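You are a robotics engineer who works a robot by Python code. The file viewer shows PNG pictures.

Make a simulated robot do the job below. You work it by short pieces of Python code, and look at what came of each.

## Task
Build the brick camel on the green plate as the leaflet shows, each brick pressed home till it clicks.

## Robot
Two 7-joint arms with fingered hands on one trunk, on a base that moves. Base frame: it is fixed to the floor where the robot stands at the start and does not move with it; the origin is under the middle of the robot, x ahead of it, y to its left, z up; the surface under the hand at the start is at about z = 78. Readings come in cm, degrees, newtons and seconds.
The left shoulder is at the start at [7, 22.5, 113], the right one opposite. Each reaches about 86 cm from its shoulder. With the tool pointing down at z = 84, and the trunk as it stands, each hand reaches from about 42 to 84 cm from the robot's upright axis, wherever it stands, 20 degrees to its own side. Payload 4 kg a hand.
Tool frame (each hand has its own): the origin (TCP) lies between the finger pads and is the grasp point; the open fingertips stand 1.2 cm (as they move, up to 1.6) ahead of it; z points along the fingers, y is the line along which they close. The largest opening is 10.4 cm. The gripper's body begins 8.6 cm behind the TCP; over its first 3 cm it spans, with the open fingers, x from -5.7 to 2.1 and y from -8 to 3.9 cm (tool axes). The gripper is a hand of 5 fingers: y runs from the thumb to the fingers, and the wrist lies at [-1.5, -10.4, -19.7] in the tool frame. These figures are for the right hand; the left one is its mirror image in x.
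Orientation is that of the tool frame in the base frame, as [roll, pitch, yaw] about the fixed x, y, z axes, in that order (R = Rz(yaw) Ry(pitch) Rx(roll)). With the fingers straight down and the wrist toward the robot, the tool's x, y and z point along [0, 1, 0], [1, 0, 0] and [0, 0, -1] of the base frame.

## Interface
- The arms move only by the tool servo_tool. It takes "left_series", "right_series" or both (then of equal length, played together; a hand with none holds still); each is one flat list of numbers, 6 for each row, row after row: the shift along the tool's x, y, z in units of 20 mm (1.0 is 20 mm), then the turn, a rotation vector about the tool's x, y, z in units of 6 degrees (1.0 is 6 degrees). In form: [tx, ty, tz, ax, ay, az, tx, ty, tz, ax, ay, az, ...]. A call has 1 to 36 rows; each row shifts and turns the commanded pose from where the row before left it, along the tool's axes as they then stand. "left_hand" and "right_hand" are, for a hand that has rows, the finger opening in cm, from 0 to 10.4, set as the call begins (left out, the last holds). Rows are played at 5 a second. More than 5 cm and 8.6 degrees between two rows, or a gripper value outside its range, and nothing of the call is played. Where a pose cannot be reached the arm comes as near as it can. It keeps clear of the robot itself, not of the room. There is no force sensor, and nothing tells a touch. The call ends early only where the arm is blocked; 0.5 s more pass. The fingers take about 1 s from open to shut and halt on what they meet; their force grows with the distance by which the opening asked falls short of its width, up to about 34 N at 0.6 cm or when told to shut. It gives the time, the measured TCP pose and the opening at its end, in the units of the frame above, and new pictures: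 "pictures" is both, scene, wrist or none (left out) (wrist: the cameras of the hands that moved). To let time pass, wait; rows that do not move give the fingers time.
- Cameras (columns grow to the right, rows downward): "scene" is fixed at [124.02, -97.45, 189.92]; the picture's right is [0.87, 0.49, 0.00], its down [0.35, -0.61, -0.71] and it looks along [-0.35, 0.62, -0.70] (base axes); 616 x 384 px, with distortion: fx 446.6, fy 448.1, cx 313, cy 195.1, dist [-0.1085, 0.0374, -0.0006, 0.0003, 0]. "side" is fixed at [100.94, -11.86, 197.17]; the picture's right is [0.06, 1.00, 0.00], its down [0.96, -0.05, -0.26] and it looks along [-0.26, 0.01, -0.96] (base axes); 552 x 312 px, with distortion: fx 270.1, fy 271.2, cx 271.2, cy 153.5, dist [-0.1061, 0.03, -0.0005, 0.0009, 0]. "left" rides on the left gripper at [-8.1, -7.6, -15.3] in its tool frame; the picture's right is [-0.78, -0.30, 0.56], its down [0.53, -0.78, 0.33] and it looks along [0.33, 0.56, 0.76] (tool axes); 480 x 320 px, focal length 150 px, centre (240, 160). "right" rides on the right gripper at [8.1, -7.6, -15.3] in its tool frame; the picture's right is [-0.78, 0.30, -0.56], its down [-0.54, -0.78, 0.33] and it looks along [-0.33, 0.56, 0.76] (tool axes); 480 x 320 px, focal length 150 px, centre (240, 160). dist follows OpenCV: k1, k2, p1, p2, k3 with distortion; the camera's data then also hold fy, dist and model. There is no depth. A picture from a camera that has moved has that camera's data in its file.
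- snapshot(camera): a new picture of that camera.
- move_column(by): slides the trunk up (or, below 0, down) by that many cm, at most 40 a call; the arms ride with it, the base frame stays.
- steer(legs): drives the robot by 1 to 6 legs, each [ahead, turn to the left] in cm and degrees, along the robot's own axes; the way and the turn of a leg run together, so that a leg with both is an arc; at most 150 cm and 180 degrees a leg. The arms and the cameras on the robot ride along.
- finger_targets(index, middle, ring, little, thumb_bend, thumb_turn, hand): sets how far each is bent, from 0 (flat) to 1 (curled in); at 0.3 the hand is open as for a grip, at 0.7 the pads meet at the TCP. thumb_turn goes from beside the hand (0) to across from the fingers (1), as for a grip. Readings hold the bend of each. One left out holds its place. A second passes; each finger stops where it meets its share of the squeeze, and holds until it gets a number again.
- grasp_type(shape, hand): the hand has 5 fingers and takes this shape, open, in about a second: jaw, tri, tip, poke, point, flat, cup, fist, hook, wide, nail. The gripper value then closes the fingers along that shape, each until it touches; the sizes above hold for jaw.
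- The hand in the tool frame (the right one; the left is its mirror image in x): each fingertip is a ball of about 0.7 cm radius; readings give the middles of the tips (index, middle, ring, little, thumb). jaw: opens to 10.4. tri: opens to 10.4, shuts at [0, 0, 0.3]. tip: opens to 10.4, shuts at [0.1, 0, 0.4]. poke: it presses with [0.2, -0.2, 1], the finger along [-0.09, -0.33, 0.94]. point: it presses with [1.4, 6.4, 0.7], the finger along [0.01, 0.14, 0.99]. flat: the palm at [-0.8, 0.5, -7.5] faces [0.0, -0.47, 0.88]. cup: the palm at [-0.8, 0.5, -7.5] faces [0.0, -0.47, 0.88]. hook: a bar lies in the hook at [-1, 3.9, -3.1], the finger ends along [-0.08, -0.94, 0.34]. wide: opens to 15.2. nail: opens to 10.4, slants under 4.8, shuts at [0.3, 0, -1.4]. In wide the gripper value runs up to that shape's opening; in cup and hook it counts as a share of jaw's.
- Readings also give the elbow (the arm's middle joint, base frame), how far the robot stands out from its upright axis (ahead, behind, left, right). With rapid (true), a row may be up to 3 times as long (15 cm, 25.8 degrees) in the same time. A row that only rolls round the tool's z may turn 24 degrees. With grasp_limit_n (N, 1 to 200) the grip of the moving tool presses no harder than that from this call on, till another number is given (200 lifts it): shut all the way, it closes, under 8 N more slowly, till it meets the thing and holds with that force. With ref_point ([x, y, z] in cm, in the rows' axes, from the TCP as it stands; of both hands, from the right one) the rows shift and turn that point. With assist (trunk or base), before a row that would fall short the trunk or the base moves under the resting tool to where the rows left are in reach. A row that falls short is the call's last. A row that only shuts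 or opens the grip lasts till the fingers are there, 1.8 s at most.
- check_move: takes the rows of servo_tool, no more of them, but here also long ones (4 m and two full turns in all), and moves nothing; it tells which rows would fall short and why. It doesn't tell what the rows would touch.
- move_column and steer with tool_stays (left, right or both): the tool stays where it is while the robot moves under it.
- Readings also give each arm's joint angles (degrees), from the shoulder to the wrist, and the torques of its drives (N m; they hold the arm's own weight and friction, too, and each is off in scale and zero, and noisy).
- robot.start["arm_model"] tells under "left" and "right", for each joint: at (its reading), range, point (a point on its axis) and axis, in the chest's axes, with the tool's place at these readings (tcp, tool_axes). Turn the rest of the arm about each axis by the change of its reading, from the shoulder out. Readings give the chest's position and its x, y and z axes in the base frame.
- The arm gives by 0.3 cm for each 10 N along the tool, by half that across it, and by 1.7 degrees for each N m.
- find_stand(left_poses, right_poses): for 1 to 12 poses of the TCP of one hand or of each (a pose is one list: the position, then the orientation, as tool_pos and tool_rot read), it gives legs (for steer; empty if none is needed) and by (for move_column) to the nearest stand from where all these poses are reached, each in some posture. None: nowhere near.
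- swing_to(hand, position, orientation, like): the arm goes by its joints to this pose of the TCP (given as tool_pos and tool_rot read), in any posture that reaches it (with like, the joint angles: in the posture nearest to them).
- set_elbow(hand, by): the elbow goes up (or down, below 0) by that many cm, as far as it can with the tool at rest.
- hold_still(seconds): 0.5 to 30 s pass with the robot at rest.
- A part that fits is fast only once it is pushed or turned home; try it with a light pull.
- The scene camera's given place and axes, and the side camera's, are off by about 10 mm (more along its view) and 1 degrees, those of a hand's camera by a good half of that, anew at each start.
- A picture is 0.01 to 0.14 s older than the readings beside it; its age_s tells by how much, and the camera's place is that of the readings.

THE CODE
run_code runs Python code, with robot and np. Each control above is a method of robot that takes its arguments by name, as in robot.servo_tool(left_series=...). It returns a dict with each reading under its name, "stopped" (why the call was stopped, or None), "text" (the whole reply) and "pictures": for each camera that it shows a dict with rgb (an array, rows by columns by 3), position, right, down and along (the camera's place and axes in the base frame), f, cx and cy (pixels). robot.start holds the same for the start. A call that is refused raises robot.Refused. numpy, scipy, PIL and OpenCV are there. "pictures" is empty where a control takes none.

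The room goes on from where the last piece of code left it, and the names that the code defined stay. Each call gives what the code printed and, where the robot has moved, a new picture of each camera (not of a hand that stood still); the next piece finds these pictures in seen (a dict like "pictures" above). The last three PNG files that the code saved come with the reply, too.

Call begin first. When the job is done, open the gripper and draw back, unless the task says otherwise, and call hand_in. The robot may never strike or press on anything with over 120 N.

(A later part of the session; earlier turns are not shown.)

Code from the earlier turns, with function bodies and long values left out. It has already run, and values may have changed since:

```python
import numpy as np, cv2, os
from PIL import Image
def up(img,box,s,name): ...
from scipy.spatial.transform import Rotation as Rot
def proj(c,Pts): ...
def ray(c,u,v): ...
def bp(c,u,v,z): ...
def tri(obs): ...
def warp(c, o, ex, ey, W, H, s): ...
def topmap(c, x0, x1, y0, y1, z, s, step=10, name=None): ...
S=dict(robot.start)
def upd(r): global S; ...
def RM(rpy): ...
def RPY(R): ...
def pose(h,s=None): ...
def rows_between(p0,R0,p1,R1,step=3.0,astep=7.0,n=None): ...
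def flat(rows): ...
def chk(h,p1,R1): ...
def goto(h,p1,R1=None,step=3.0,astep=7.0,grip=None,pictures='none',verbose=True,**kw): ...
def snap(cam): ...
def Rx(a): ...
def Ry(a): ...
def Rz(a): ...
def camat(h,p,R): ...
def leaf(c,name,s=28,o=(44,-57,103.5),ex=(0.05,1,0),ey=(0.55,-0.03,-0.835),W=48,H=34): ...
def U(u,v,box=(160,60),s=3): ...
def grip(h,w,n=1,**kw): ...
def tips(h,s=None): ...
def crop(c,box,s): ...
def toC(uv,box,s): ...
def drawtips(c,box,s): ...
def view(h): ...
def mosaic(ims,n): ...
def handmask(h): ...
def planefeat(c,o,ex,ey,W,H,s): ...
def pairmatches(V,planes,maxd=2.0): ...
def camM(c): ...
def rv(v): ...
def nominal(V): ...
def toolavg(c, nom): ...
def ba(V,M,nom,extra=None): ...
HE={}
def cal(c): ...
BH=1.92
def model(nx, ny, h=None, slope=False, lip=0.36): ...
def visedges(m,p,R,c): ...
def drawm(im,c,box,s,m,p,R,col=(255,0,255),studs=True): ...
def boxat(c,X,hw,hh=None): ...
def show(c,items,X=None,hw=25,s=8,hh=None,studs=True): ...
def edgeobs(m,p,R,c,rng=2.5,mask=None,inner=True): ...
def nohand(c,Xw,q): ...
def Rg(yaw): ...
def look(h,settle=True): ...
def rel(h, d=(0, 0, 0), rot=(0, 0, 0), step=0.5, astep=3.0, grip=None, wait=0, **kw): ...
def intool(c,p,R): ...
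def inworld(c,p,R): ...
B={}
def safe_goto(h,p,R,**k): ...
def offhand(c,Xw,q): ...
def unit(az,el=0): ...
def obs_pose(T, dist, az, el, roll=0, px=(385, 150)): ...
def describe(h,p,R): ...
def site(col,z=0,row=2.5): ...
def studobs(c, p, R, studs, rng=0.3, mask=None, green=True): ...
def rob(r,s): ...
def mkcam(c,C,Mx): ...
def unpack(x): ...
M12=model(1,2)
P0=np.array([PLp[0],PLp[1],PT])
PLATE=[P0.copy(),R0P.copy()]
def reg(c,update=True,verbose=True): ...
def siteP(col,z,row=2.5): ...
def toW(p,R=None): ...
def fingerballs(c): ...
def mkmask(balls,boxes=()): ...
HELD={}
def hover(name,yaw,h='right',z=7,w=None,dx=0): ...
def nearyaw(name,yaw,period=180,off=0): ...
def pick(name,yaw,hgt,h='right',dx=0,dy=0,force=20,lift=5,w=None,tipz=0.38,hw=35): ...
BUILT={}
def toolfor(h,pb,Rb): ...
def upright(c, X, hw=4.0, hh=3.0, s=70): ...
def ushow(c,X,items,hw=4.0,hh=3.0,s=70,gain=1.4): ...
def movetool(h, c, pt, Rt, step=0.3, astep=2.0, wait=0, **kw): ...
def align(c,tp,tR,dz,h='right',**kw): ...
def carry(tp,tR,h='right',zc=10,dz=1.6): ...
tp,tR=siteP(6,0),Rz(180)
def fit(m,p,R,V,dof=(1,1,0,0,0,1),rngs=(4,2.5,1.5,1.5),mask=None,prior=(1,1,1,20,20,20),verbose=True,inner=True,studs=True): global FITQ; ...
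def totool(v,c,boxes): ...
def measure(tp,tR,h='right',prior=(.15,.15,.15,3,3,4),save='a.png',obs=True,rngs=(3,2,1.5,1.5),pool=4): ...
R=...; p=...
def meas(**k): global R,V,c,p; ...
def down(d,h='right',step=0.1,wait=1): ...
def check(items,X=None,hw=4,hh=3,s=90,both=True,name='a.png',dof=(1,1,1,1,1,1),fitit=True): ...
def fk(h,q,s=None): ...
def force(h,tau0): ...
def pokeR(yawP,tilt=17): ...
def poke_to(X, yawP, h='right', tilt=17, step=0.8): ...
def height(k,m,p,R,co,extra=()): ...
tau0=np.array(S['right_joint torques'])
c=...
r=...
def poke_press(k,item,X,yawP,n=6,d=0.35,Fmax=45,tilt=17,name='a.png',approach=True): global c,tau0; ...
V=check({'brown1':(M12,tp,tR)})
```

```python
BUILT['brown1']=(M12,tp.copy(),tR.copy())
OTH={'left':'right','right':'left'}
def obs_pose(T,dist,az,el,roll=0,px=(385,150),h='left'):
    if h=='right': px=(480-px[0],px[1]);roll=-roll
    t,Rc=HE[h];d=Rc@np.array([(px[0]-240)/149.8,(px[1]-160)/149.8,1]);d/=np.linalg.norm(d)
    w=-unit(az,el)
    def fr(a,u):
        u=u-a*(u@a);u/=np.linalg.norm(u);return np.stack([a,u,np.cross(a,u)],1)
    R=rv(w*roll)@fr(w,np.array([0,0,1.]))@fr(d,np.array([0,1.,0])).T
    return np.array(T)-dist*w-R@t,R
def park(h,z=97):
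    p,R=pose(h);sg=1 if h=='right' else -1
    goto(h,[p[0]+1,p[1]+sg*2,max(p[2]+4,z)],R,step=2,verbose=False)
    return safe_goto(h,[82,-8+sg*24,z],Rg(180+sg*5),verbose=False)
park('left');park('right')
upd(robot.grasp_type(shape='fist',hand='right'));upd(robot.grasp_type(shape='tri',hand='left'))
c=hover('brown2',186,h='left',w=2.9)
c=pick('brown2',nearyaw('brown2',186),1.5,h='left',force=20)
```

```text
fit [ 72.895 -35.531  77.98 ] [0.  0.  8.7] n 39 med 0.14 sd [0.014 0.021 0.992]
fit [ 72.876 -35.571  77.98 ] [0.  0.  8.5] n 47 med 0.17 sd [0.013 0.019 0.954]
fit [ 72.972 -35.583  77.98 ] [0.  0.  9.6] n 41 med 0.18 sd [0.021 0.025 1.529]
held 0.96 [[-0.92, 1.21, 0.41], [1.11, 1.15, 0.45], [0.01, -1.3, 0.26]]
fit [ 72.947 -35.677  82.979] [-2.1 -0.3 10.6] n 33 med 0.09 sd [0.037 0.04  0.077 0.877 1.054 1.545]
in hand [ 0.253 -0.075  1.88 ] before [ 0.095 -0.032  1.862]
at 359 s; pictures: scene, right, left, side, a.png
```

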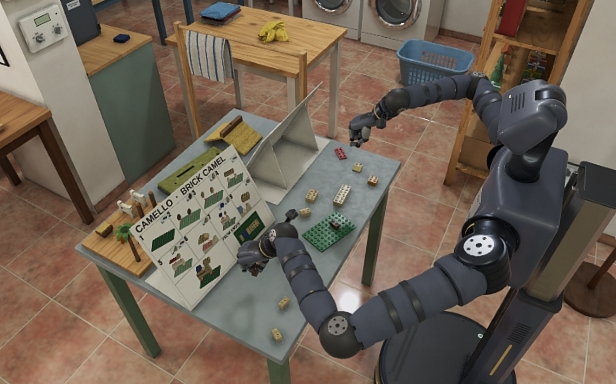

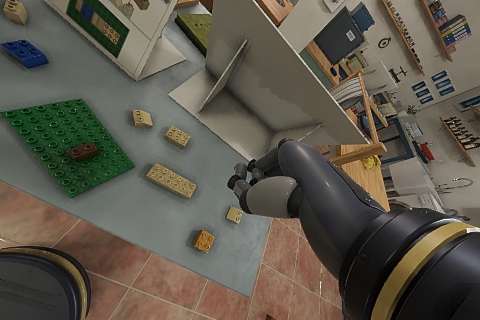

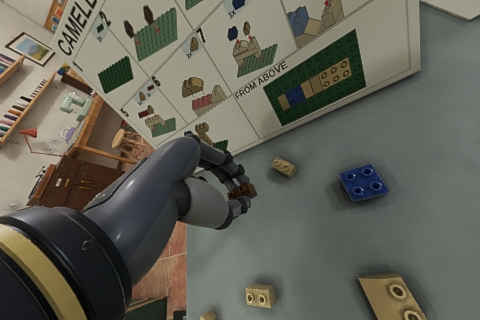

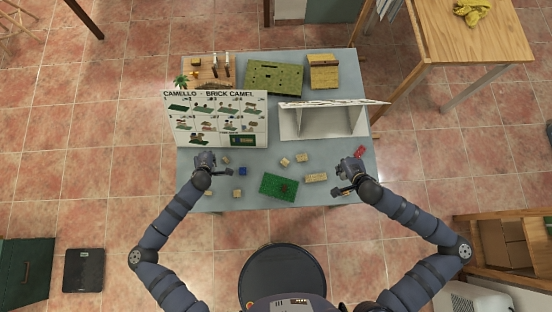

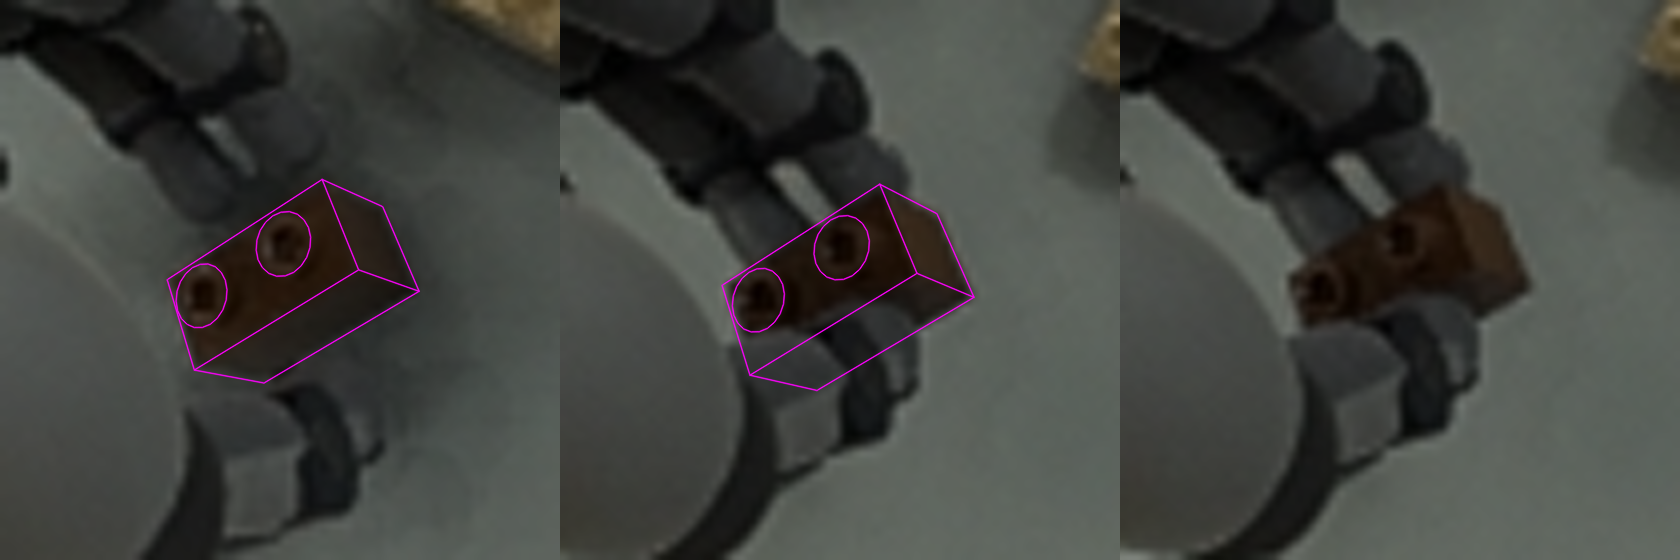

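```python
def observe(h,Xp,dist=15,daz=0,el=16,roll=15,px=(390,145),via=True):
    p_,R_=obs_pose(toW(np.array(Xp,float)),dist,RPY(PLATE[1])[2]-90+daz,el,roll,px,h);describe(h,p_,R_)
    if via and not safe_goto(h,p_+[2,0,8],R_,verbose=False): return False
    return safe_goto(h,p_,R_,step=1.5)
H='left'
def meas(**k): 
    global c,V,p,R
    k.setdefault('pool',1);c,V,p,R=measure(tp,tR,h=H,**k)
def down(d,step=0.1,wait=1):
    return movetool(H,c,c['tool'][0]-[0,0,d],c['tool'][1],step=step,wait=wait)
tp,tR=siteP(1,0),Rz(180)
observe('right',siteP(1.3,1.5),15,8,16,12)
carry(tp,tR,h='left');print(S['left_joint angles'],S['left_elbow'])
meas()
```

```text
tcp [83.9 -0.1 87.4] cam [ 95.6 -15.2  84.2] wrist [104.5  -8.8  86.7] z [-0.73  0.56 -0.38] y [-0.52 -0.1   0.85]
right at [84.1   0.03 87.35] [ 114.5   21.3 -118. ] err [ 0.16  0.08 -0.09] 0.14 w 0.01
left at [ 81.53 -12.89  82.06] [179.5   2.4 158.4] err [ 0.01 -0.11  0.01] 0.21 w 0.92
[66.7, 21.4, -73.4, 65.3, 104.1, -78.6, -74.9] [100.19, -40.66, 103.7]
off [-0.104 -0.227  1.674] turn [-3.  -0.6 -1.2] | in hand [ 0.05 -0.11  1.85] tool [-5.61 -0.2   3.52] w 0.92 | plate [0.16 0.69] -0.3 | n 117 0.24
at 373 s; pictures: scene, right, left, side, a.png
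```

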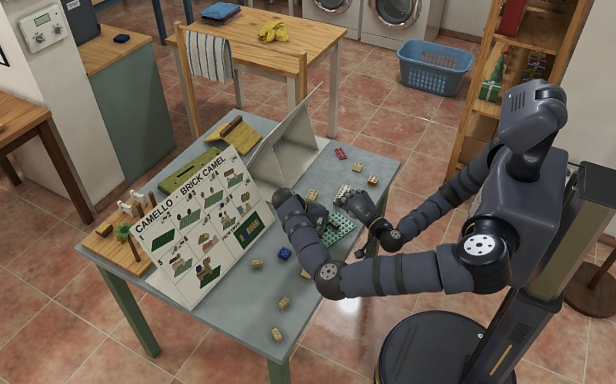

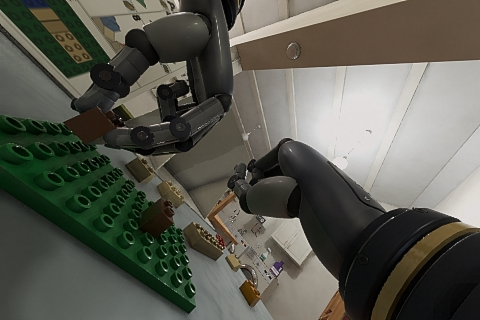

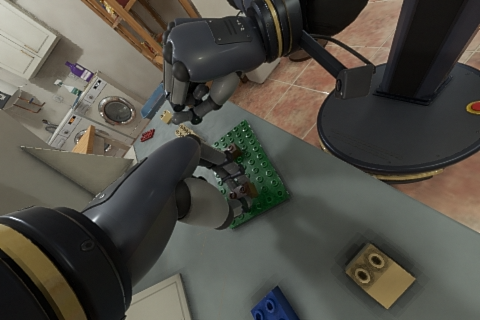

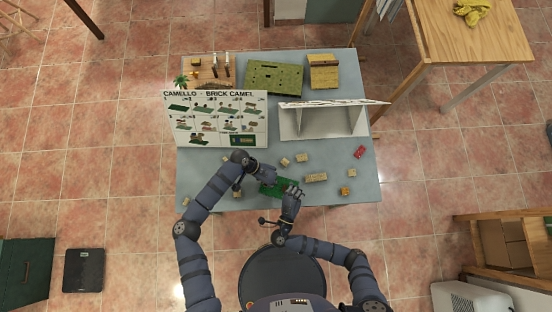

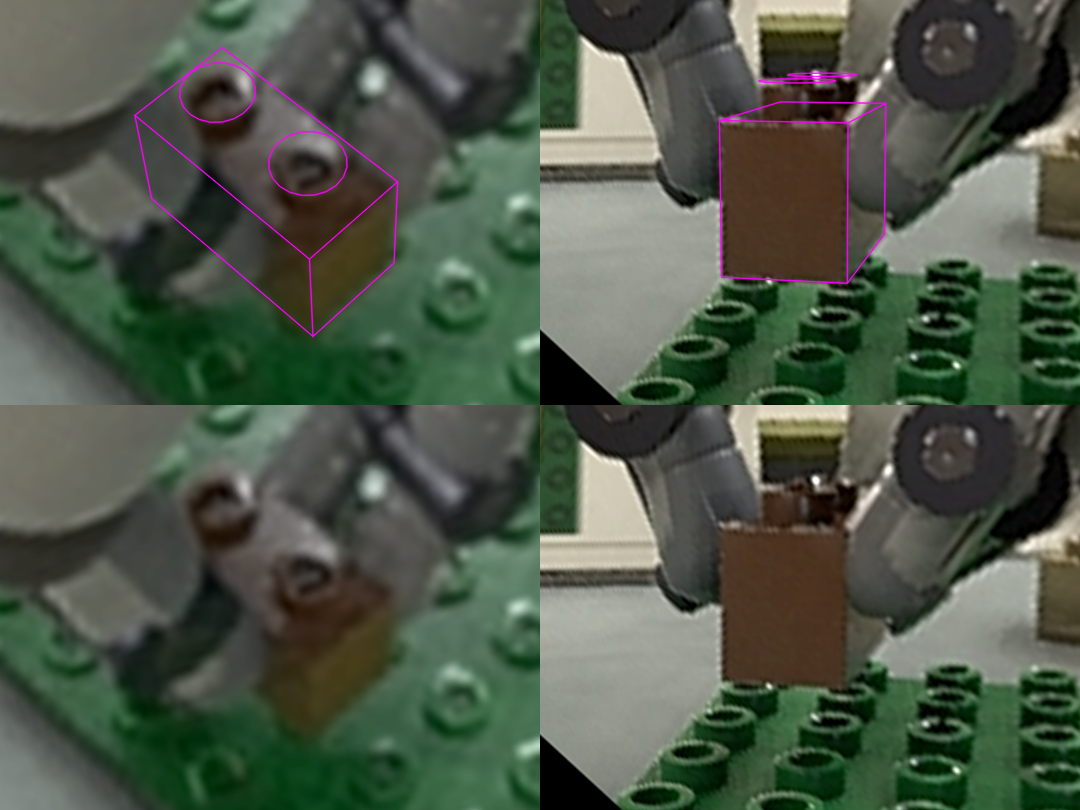

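```python
def err():
    return p-tp,np.degrees(Rot.from_matrix(R@tR.T).as_rotvec())
def settle(tol=0.07,atol=2.0,n=5):
    align(c,tp,tR,0.95,h=H);meas(save=None)
    for i in range(n):
        align(c,tp,tR,0.62,h=H);meas(save='a.png')
        e,a=err()
        if np.abs(e[:2]).max()<tol and np.abs(a).max()<atol: return True
    return False
PRESSED=0
def engage():
    global tau0,PRESSED
    align(c,tp,tR,0.22,h=H,step=0.1);meas(save='b.png');tau0=np.array(S[H+'_joint torques']);PRESSED=0
    global Z0;Z0=c['tool'][0][2]
def press(Fmax=20,n=6,d=0.3):
    global PRESSED
    for i in range(n):
        r=down(d);PRESSED+=d;meas(save='c.png');Fz=force(H,tau0);print('    F',Fz,'tips z',c['tips'][[0,1,4],2].round(2))
        e,a=err()
        if Fz>=Fmax or np.abs(e[:2]).max()>0.2 or np.abs(a).max()>6 or r['stopped']: break
if settle():
    engage();press(18)
```

```text
off [-0.034  0.021  0.917] turn [-2.1  0.4 -1.2] | in hand [ 0.07 -0.09  1.93] tool [-5.53 -0.07  2.84] w 0.91 | plate [0.17 0.69] -0.3 | n 112 0.22
off [-0.087 -0.018  0.636] turn [2.1 0.4 1.4] | in hand [ 0.04 -0.22  1.74] tool [-5.47 -0.13  2.37] w 0.91 | plate [0.16 0.68] -0.3 | n 127 0.14
off [0.063 0.092 0.66 ] turn [ 1.1 -0.7  1.4] | in hand [ 0.07 -0.18  1.79] tool [-5.37 -0.    2.45] w 0.92 | plate [0.17 0.68] -0.3 | n 117 0.19
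off [-0.06  -0.028  0.616] turn [ 0.3  0.4 -0.6] | in hand [ 0.07 -0.17  1.78] tool [-5.49 -0.09  2.4 ] w 0.92 | plate [0.16 0.68] -0.3 | n 114 0.13
off [-0.004  0.028  0.304] turn [ 0.3 -0.7  0.2] | in hand [ 0.07 -0.13  1.86] tool [-5.48 -0.03  2.16] w 0.93 | plate [0.2  0.73] -0.2 | n 107 0.25
off [-0.003  0.073  0.244] turn [ 0.3  0.1 -0.5] | in hand [ 0.13 -0.13  1.82] tool [-5.49 -0.04  2.07] w 0.9 | plate [0.19 0.73] -0.2 | n 115 0.2
    F 2.0 tips z [1.7  1.79 1.76]
off [-0.002  0.03   0.006] turn [-0.3 -0.7  0.4] | in hand [ 0.13 -0.1   1.82] tool [-5.51 -0.09  1.83] w 0.91 | plate [0.17 0.78] -0.3 | n 120 0.3
    F 4.2 tips z [1.55 1.43 1.55]
off [-0.002  0.048 -0.012] turn [ 0.  -0.7  0.3] | in hand [ 0.17 -0.1   1.81] tool [-5.52 -0.11  1.8 ] w 0.97 | plate [0.15 0.79] -0.2 | n 112 0.27
    F 6.5 tips z [1.52 1.41 1.52]
off [ 0.049  0.021 -0.003] turn [ 0.  -0.9 -1.2] | in hand [ 0.14 -0.08  1.75] tool [-5.49 -0.1   1.74] w 0.98 | plate [0.1  0.78] -0.2 | n 112 0.35
    F 9.0 tips z [1.32 1.37 1.47]
off [0.02  0.01  0.016] turn [ 0.2 -0.3 -0.3] | in hand [ 0.15 -0.13  1.69] tool [-5.47 -0.13  1.7 ] w 1.06 | plate [0.13 0.8 ] -0.2 | n 107 0.23
    F 11.3 tips z [1.42 1.45 1.43]
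off [ 0.001 -0.004  0.012] turn [0.  0.1 0.4] | in hand [ 0.11 -0.17  1.63] tool [-5.44 -0.11  1.65] w 1.1 | plate [0.11 0.75] -0.2 | n 119 0.24
    F 15.0 tips z [1.35 1.4  1.37]
at 389 s; pictures: scene, left, side, a.png, b.png, c.png
```

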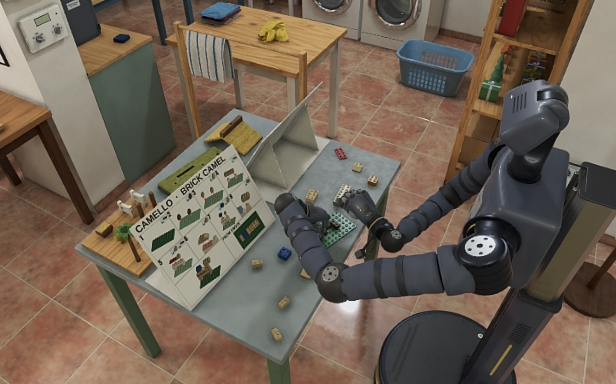

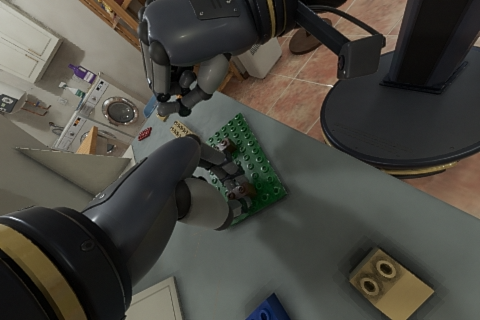

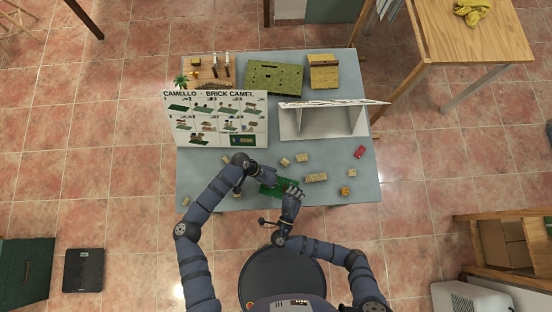

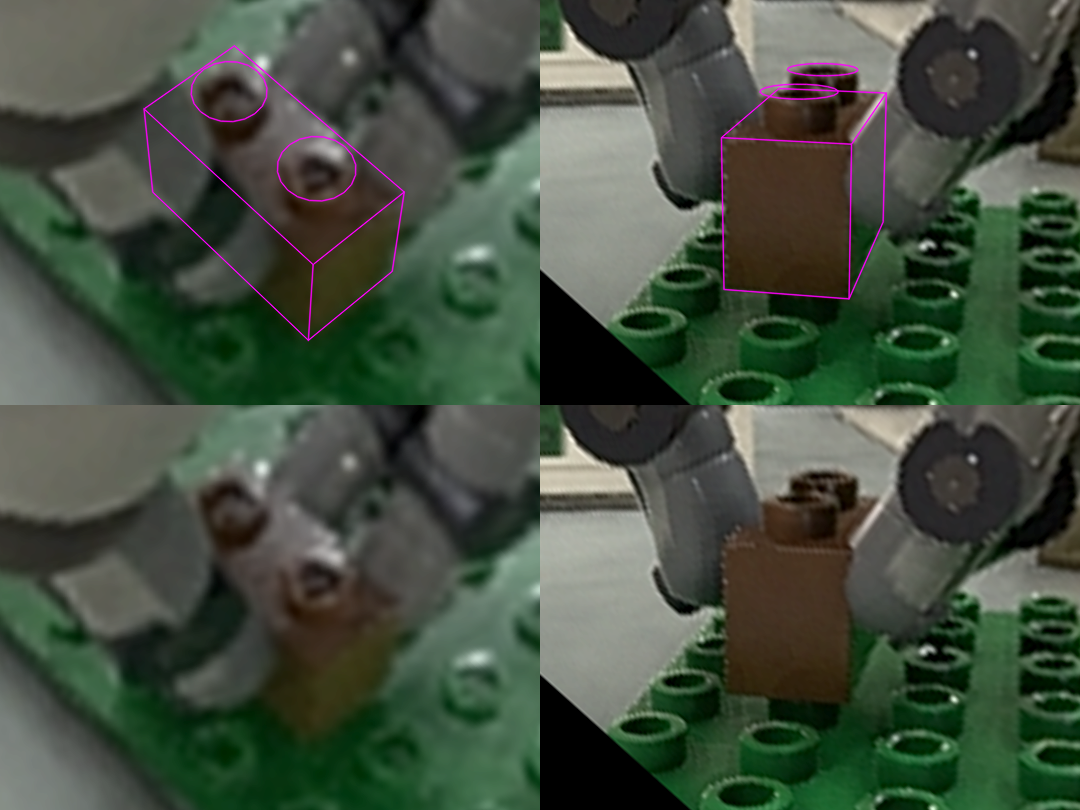

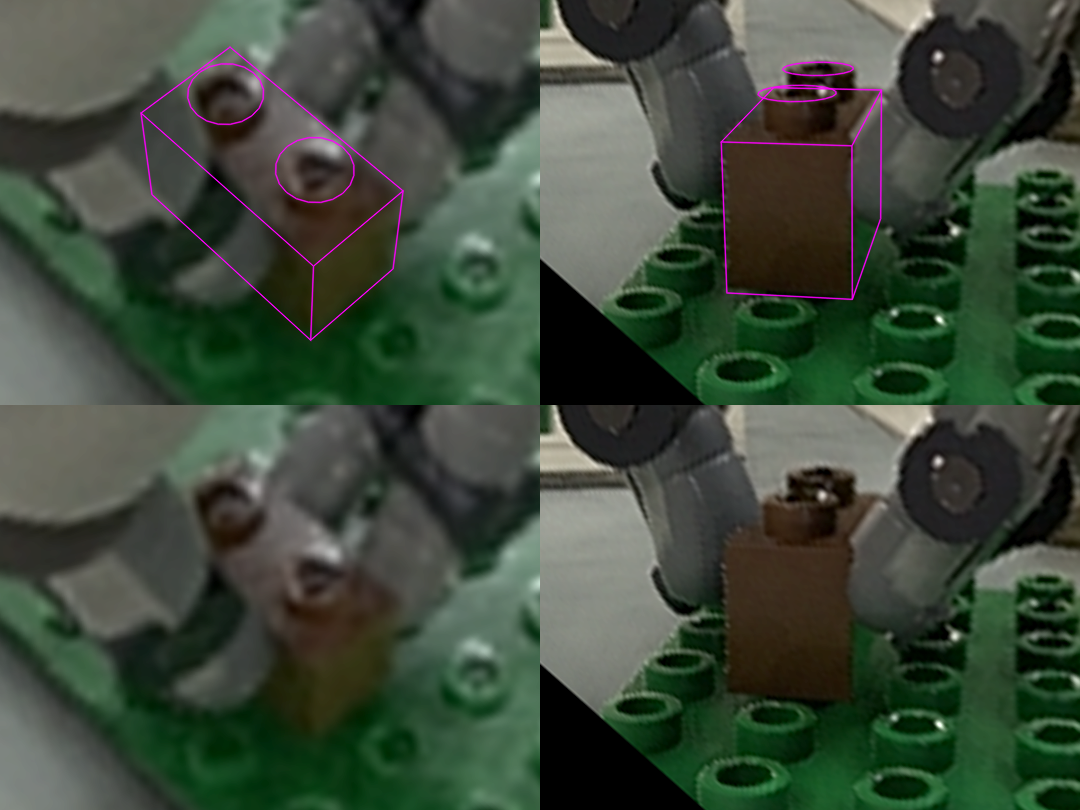

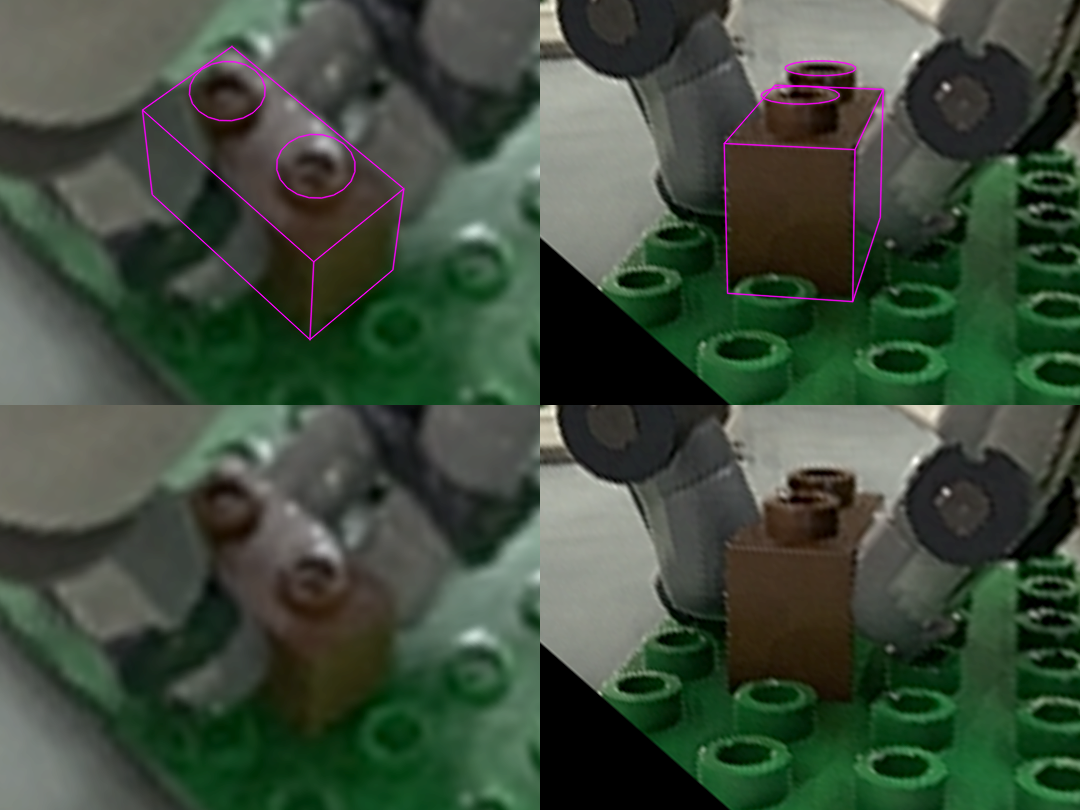

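```python
def release(w,up=6,extra=0.0):
    over=PRESSED-(Z0-c['tool'][0][2])
    if over>0.15: down(-(over-0.1+extra),step=0.2)
    grip(H,w,5)
    rel(H,[0,0,up],step=0.7)
    name,m=HELD[H][:2];BUILT[name]=(m,tp.copy(),tR.copy())
def check(keys,X=None,hw=4,hh=3,s=90,name='a.png',o=None,both=True,dof=(1,1,1,1,1,1)):
    o=o or OTH[H]
    V=[reg(look(o))]+([reg(look(OTH[o],False))] if both else [])
    out=[]
    for k in keys:
        m,p,R=BUILT[k]
        mask=mkmask(fingerballs(V[-1]) if both else [],[b for n,b in BUILT.items() if n!=k])
        try:
            q=fit(m,p,R,V,dof=dof,prior=(.1,.1,.2,2,2,2),mask=mask,rngs=(2.4,1.5,1.5),verbose=False)
            print(k,'off',(q[0]-p).round(3),np.degrees(Rot.from_matrix(q[1]@R.T).as_rotvec()).round(1),'n',FITQ['n'],FITQ['med'],FITQ['sd'][:3])
        except Exception as e: print(k,'no fit',e)
        out.append((m,p,R))
    if X is None: X=np.mean([q[1] for q in out],0)+[0,0,1]
    Image.fromarray(mosaic([ushow(v,X,it,hw,hh,s) for it in (out,[]) for v in V],len(V))).save(name)
    return V
release(2.7)
V=check(['brown1','brown2'],hw=6.5,hh=3,s=60)
```

```text
reg right n 32 med 0.06 plate moved [0.11 0.72] -0.33
 reg left n 36 med 0.22 plate moved [0.14 0.64] -0.43
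brown1 off [-0.024 -0.017 -0.012] [-0.7  0.1 -0.6] n 85 0.19 [0.016 0.035 0.016]
brown2 off [-0.007  0.027 -0.005] [-0.6  0.4  0.4] n 154 0.17 [0.006 0.023 0.012]
at 395 s; pictures: scene, left, side, a.png
```

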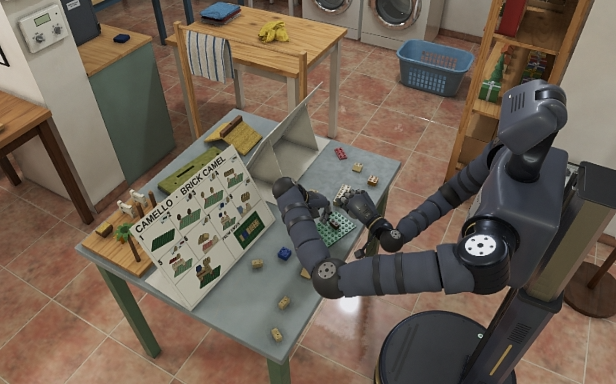

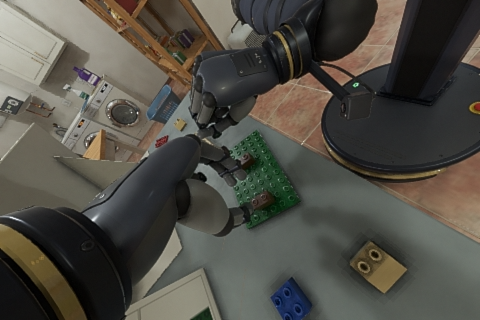

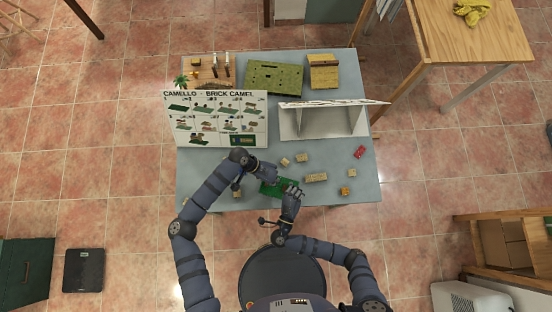

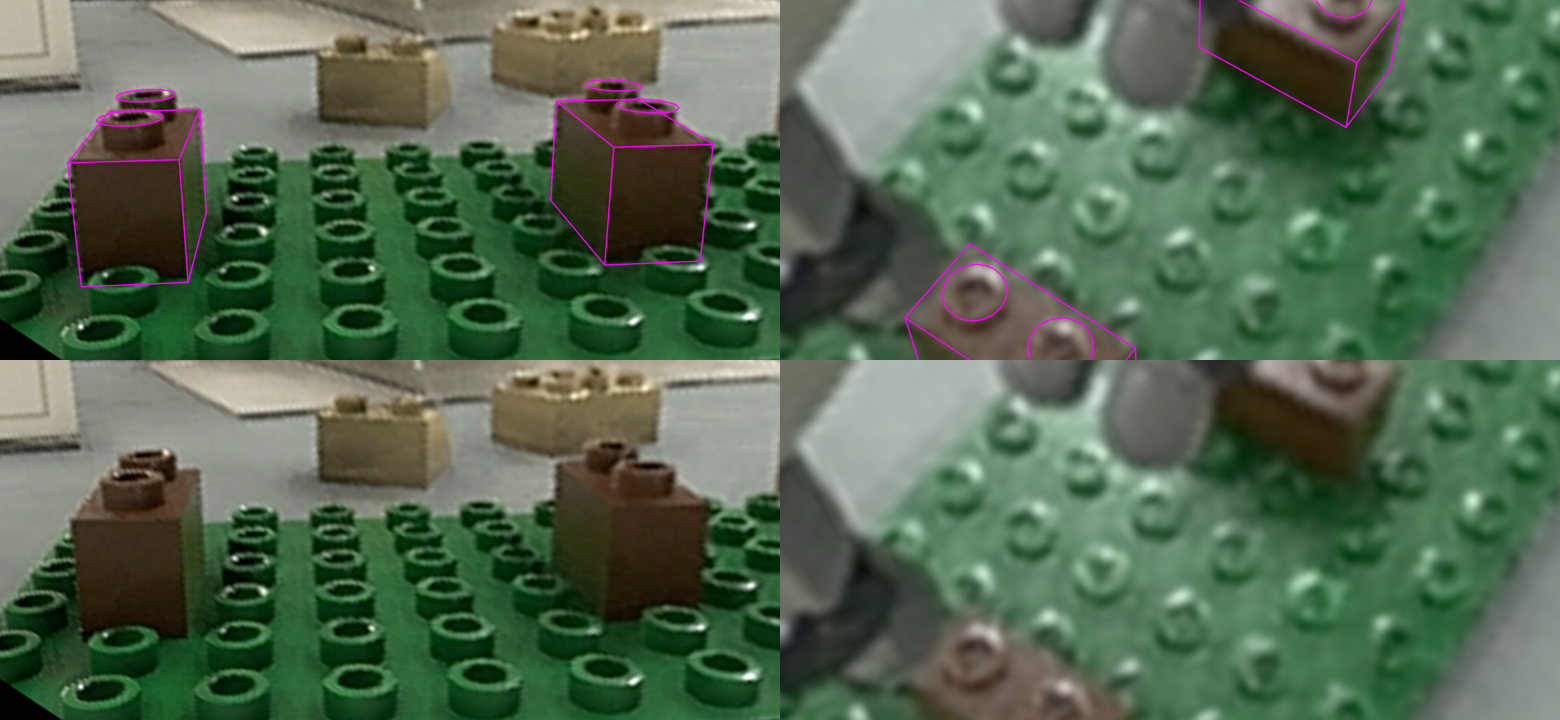

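```python
def travel(h,xy,yaw,z=92,w=None):
    p,R=pose(h)
    if p[2]<z-0.5: goto(h,[p[0],p[1],z],R,step=2,verbose=False)
    return safe_goto(h,[xy[0],xy[1],z],Rg(yaw),grip=w,verbose=False)
travel('left',B['tan2'][1],173,z=90)
c=hover('tan2',173,h='left',w=2.9)
c=pick('tan2',nearyaw('tan2',173),1.15,h='left',force=20)
os.replace('a.png','b.png')
tp,tR=siteP(1,BH),Rz(0)
carry(tp,tR,h='left');print(RPY(pose('left')[1]))
meas()
```

```text
fit [ 84.11  -38.661  77.98 ] [  0.    0.  172.2] n 43 med 0.16 sd [0.012 0.018 0.833]
fit [ 84.152 -38.738  77.98 ] [  0.    0.  172.4] n 40 med 0.15 sd [0.014 0.02  0.868]
fit [ 84.085 -38.773  77.98 ] [  0.    0.  172.4] n 48 med 0.12 sd [0.012 0.016 0.673]
held 0.99 [[-0.81, 1.14, 0.35], [1.05, 1.14, 0.4], [-0.02, -1.41, 0.27]]
fit [ 84.33  -38.893  82.95 ] [  1.6   1.2 174.1] n 34 med 0.07 sd [0.043 0.032 0.074 0.889 0.869 0.975]
in hand [ 0.126 -0.106  1.555] before [0.025 0.042 1.542]
left at [ 81.51 -12.84  83.53] [179.    1.3 158.5] err [ 0.12 -0.08 -0.11] 0.4 w 0.98
[179.    1.3 158.5]
off [-0.209  0.022  1.676] turn [-0.8  1.1  0.8] | in hand [-0.   -0.29  1.42] tool [-5.55  0.05  5.02] w 0.98 | plate [0.12 0.73] -0.2 | n 107 0.13
at 417 s; pictures: scene, left, side, b.png, a.png
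```

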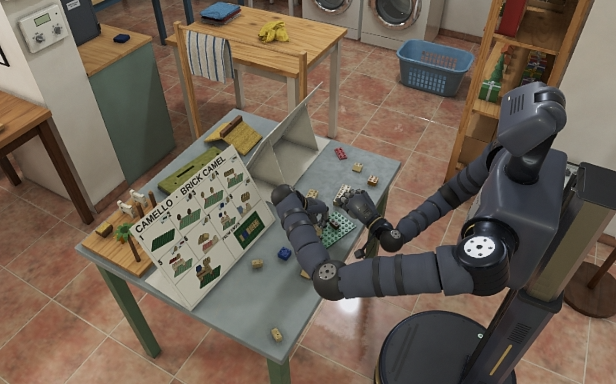

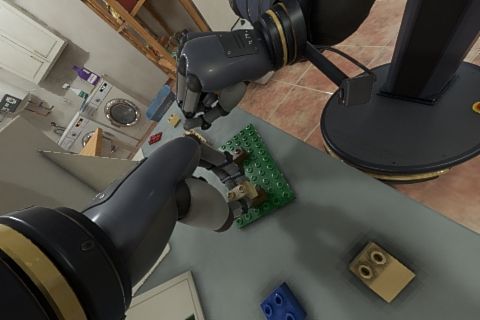

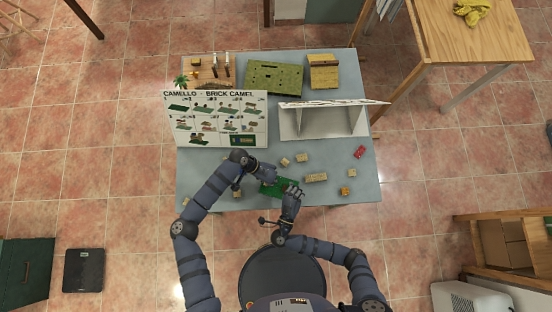

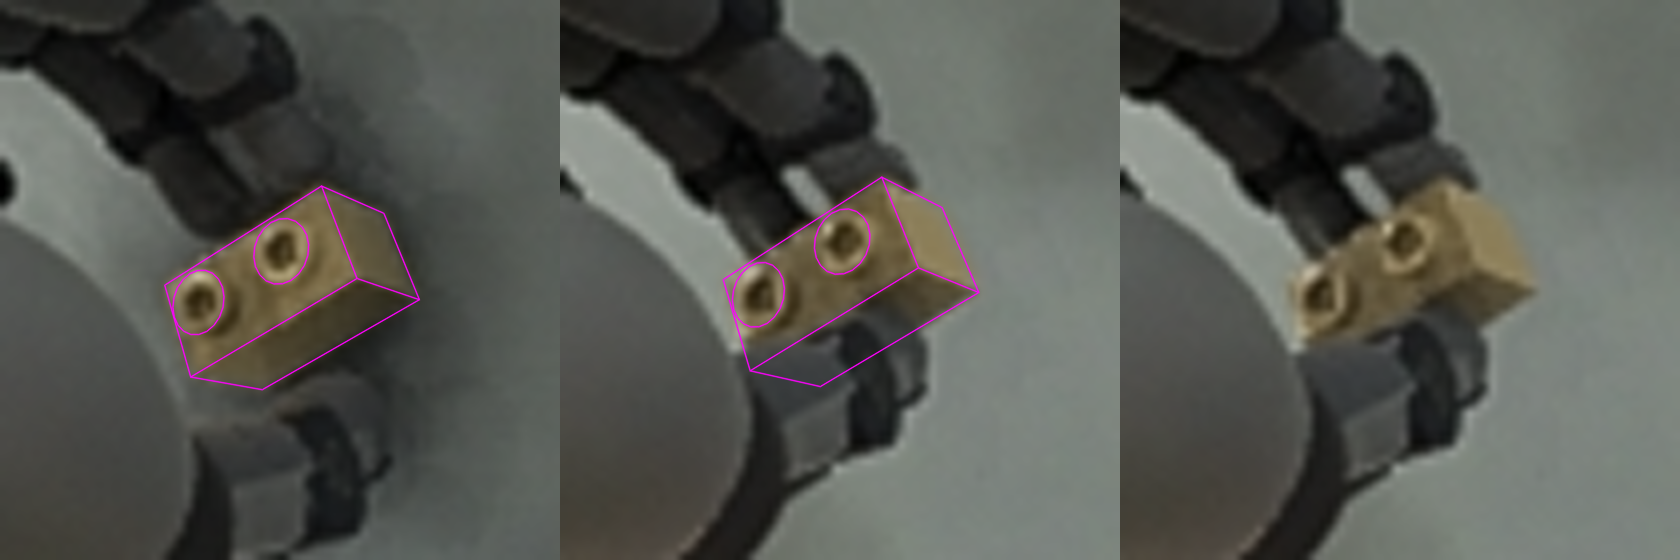

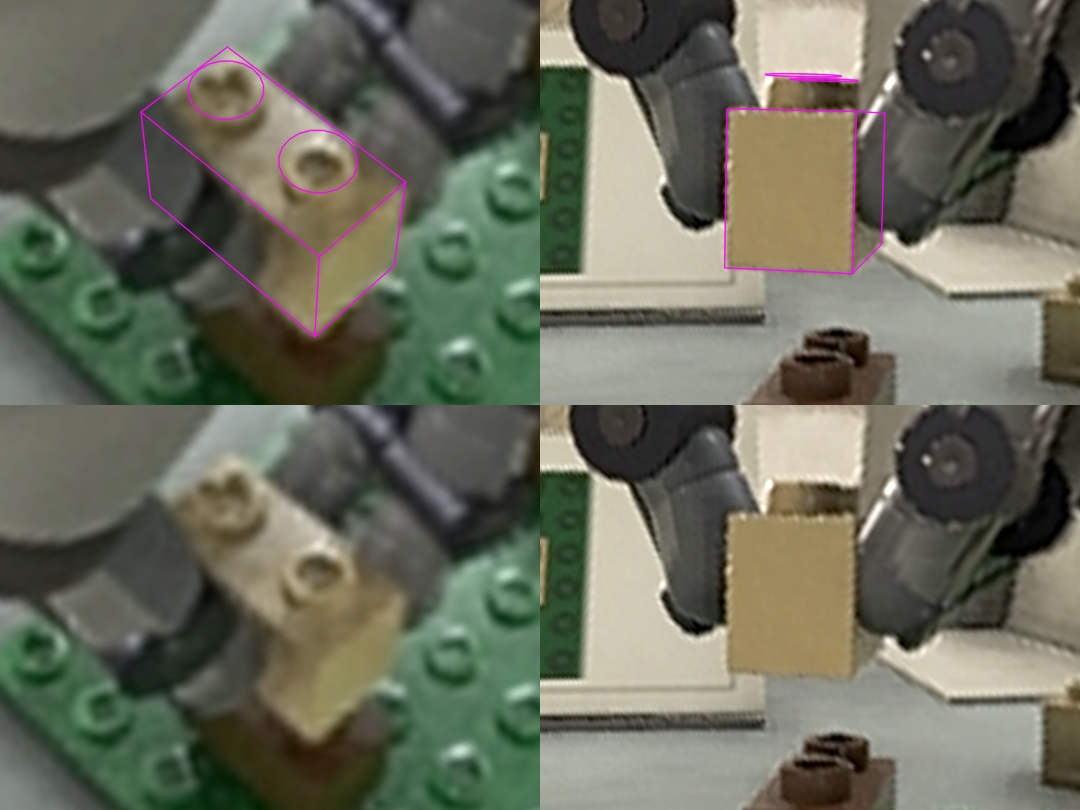

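```python
if settle():
    engage();press(12,n=5);os.remove('a.png');os.remove('b.png')
```

```text
off [-0.054 -0.024  0.839] turn [-1.2 -0.5  0.8] | in hand [ 0.   -0.3   1.45] tool [-5.4  -0.02  4.22] w 0.99 | plate [0.12 0.73] -0.2 | n 119 0.18
off [0.056 0.013 0.654] turn [ 0.3 -0.1 -0.2] | in hand [ 0.04 -0.29  1.46] tool [-5.3  -0.04  4.04] w 0.99 | plate [0.12 0.73] -0.2 | n 114 0.18
off [0.077 0.039 0.418] turn [-0.1 -0.6 -5. ] | in hand [ 0.02 -0.27  1.45] tool [-5.3  -0.    3.79] w 0.88 | plate [0.12 0.74] -0.3 | n 119 0.17
off [0.067 0.019 0.409] turn [-0.7  0.4 -4.5] | in hand [-0.02 -0.29  1.42] tool [-5.28  0.01  3.75] w 0.92 | plate [0.08 0.7 ] -0.3 | n 118 0.18
    F 2.1 tips z [3.41 3.45 3.49]
off [0.069 0.005 0.38 ] turn [-1.2  2.4 -4.1] | in hand [-0.05 -0.3   1.37] tool [-5.26  0.03  3.67] w 0.96 | plate [0.08 0.72] -0.4 | n 114 0.17
    F 6.1 tips z [3.33 3.37 3.45]
off [0.006 0.006 0.032] turn [-0.4  0.3  0.2] | in hand [-0.03 -0.28  1.33] tool [-5.35  0.01  3.28] w 1.09 | plate [0.17 0.74] -0.5 | n 119 0.14
    F 4.3 tips z [2.99 3.05 3.05]
off [ 0.035 -0.008  0.015] turn [-1.4 -0.3 -0.4] | in hand [-0.07 -0.27  1.31] tool [-5.33  0.03  3.25] w 1.1 | plate [0.18 0.67] -0.4 | n 119 0.13
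    F 7.0 tips z [3.01 3.02 3.01]
off [ 0.009 -0.006  0.018] turn [-1.1  0.1  0.2] | in hand [-0.06 -0.28  1.29] tool [-5.35  0.02  3.24] w 1.14 | plate [0.17 0.68] -0.5 | n 118 0.16
    F 10.3 tips z [3. 3. 3.]
at 429 s; pictures: scene, left, side, c.png
```

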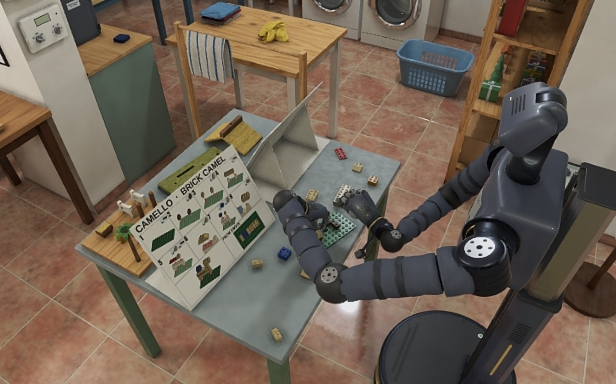

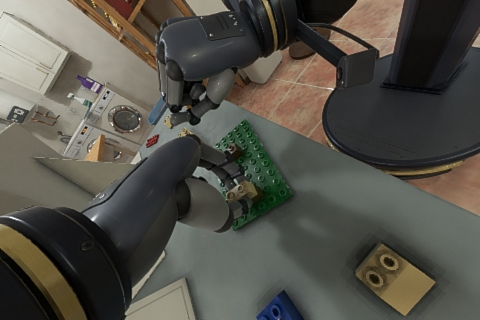

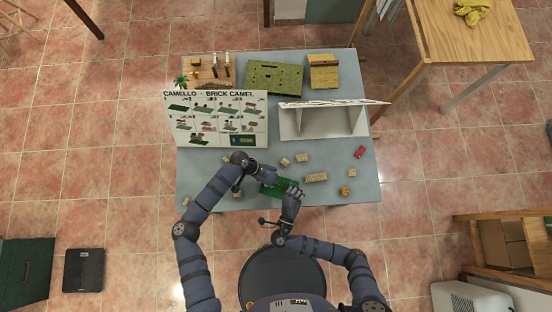

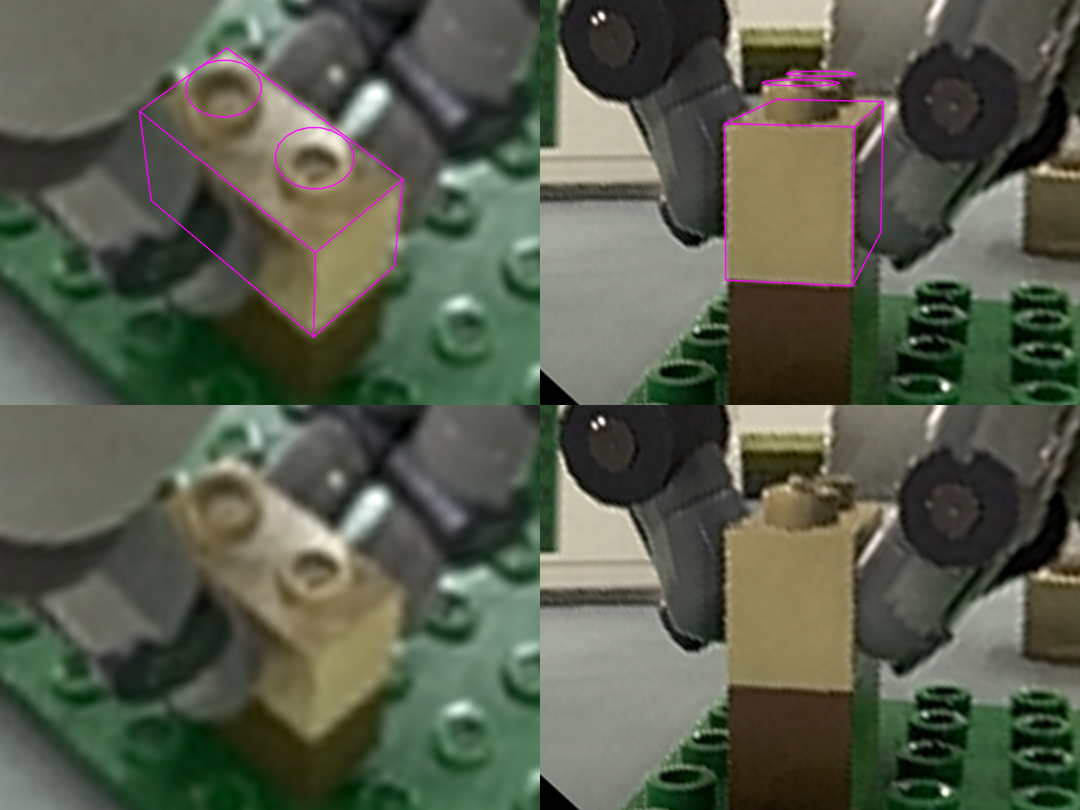

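```python
release(2.7)
V=check(['brown2','tan2'],hw=4,hh=3.5,s=60,name='c.png')
def fetch(name,yaw,hgt,h,w,force=20,dx=0,period=180,off=0,z=91,**k):
    global H;H=h
    travel(h,B[name][1],yaw,z=z,w=w)
    hover(name,yaw,h=h,w=w)
    pick(name,nearyaw(name,yaw,period,off),hgt,h=h,force=force,dx=dx,**k);os.replace('a.png','b.png')
def target(col,z,yawP):
    # the piece's turn that puts the hand nearest to yawP
    global tp,tR
    tp=siteP(col,z);Rh=HELD[H][3]
    tR=min([Rz(a) for a in (0,90,180,270)],key=lambda Q:np.linalg.norm(Q@Rh.T-Rg(yawP)));print('target',tp,RPY(tR).round())
fetch('tan3',241,1.15,'left',2.9,force=200)
for i in range(4):
    r=rel('left',[0,0,0.4],wait=1);print(r['left_gripper_width'],np.array(r['left_fingertips'])[[0,1,4]].tolist())
```

```text
reg right n 32 med 0.07 plate moved [0.12 0.71] -0.47
 reg left n 37 med 0.16 plate moved [0.06 0.54] -0.63
brown2 off [ 0.002 -0.042  0.029] [-0.9 -0.   0.3] n 143 0.13 [0.006 0.025 0.02 ]
tan2 off [ 0.015 -0.002  0.047] [-0.2  0.   0.5] n 148 0.16 [0.005 0.017 0.009]
fit [ 87.419 -48.363  77.98 ] [ 0.   0.  59.8] n 46 med 0.13 sd [0.017 0.014 0.78 ]
fit [ 87.51  -48.393  77.98 ] [ 0.   0.  60.6] n 45 med 0.12 sd [0.016 0.015 0.754]
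fit [ 87.458 -48.365  77.98 ] [ 0.   0.  60.1] n 42 med 0.1 sd [0.017 0.015 0.753]
held 0.81 [[-0.71, 0.86, 0.33], [0.73, 1.14, 0.39], [-0.12, -1.33, 0.2]]
fit [ 87.335 -48.102  83.05 ] [ 1.7 -1.  61. ] n 37 med 0.08 sd [0.018 0.048 0.075 0.953 0.838 0.931]
in hand [-0.246 -0.127  1.465] before [-0.059 -0.016  1.427]
0.73 [[-0.81, 0.65, 0.32], [0.92, 1.31, 0.5], [0.63, -1.16, 0.09]]
0.74 [[-0.95, 0.77, 0.29], [0.79, 1.21, 0.42], [0.11, -1.2, 0.22]]
0.84 [[-0.57, 0.97, 0.27], [1.01, 0.95, 0.26], [-0.2, -1.31, 0.23]]
0.76 [[-0.73, 0.86, 0.26], [0.93, 1.08, 0.19], [-0.2, -1.31, 0.23]]
at 455 s; pictures: scene, left, side, c.png, b.png
```

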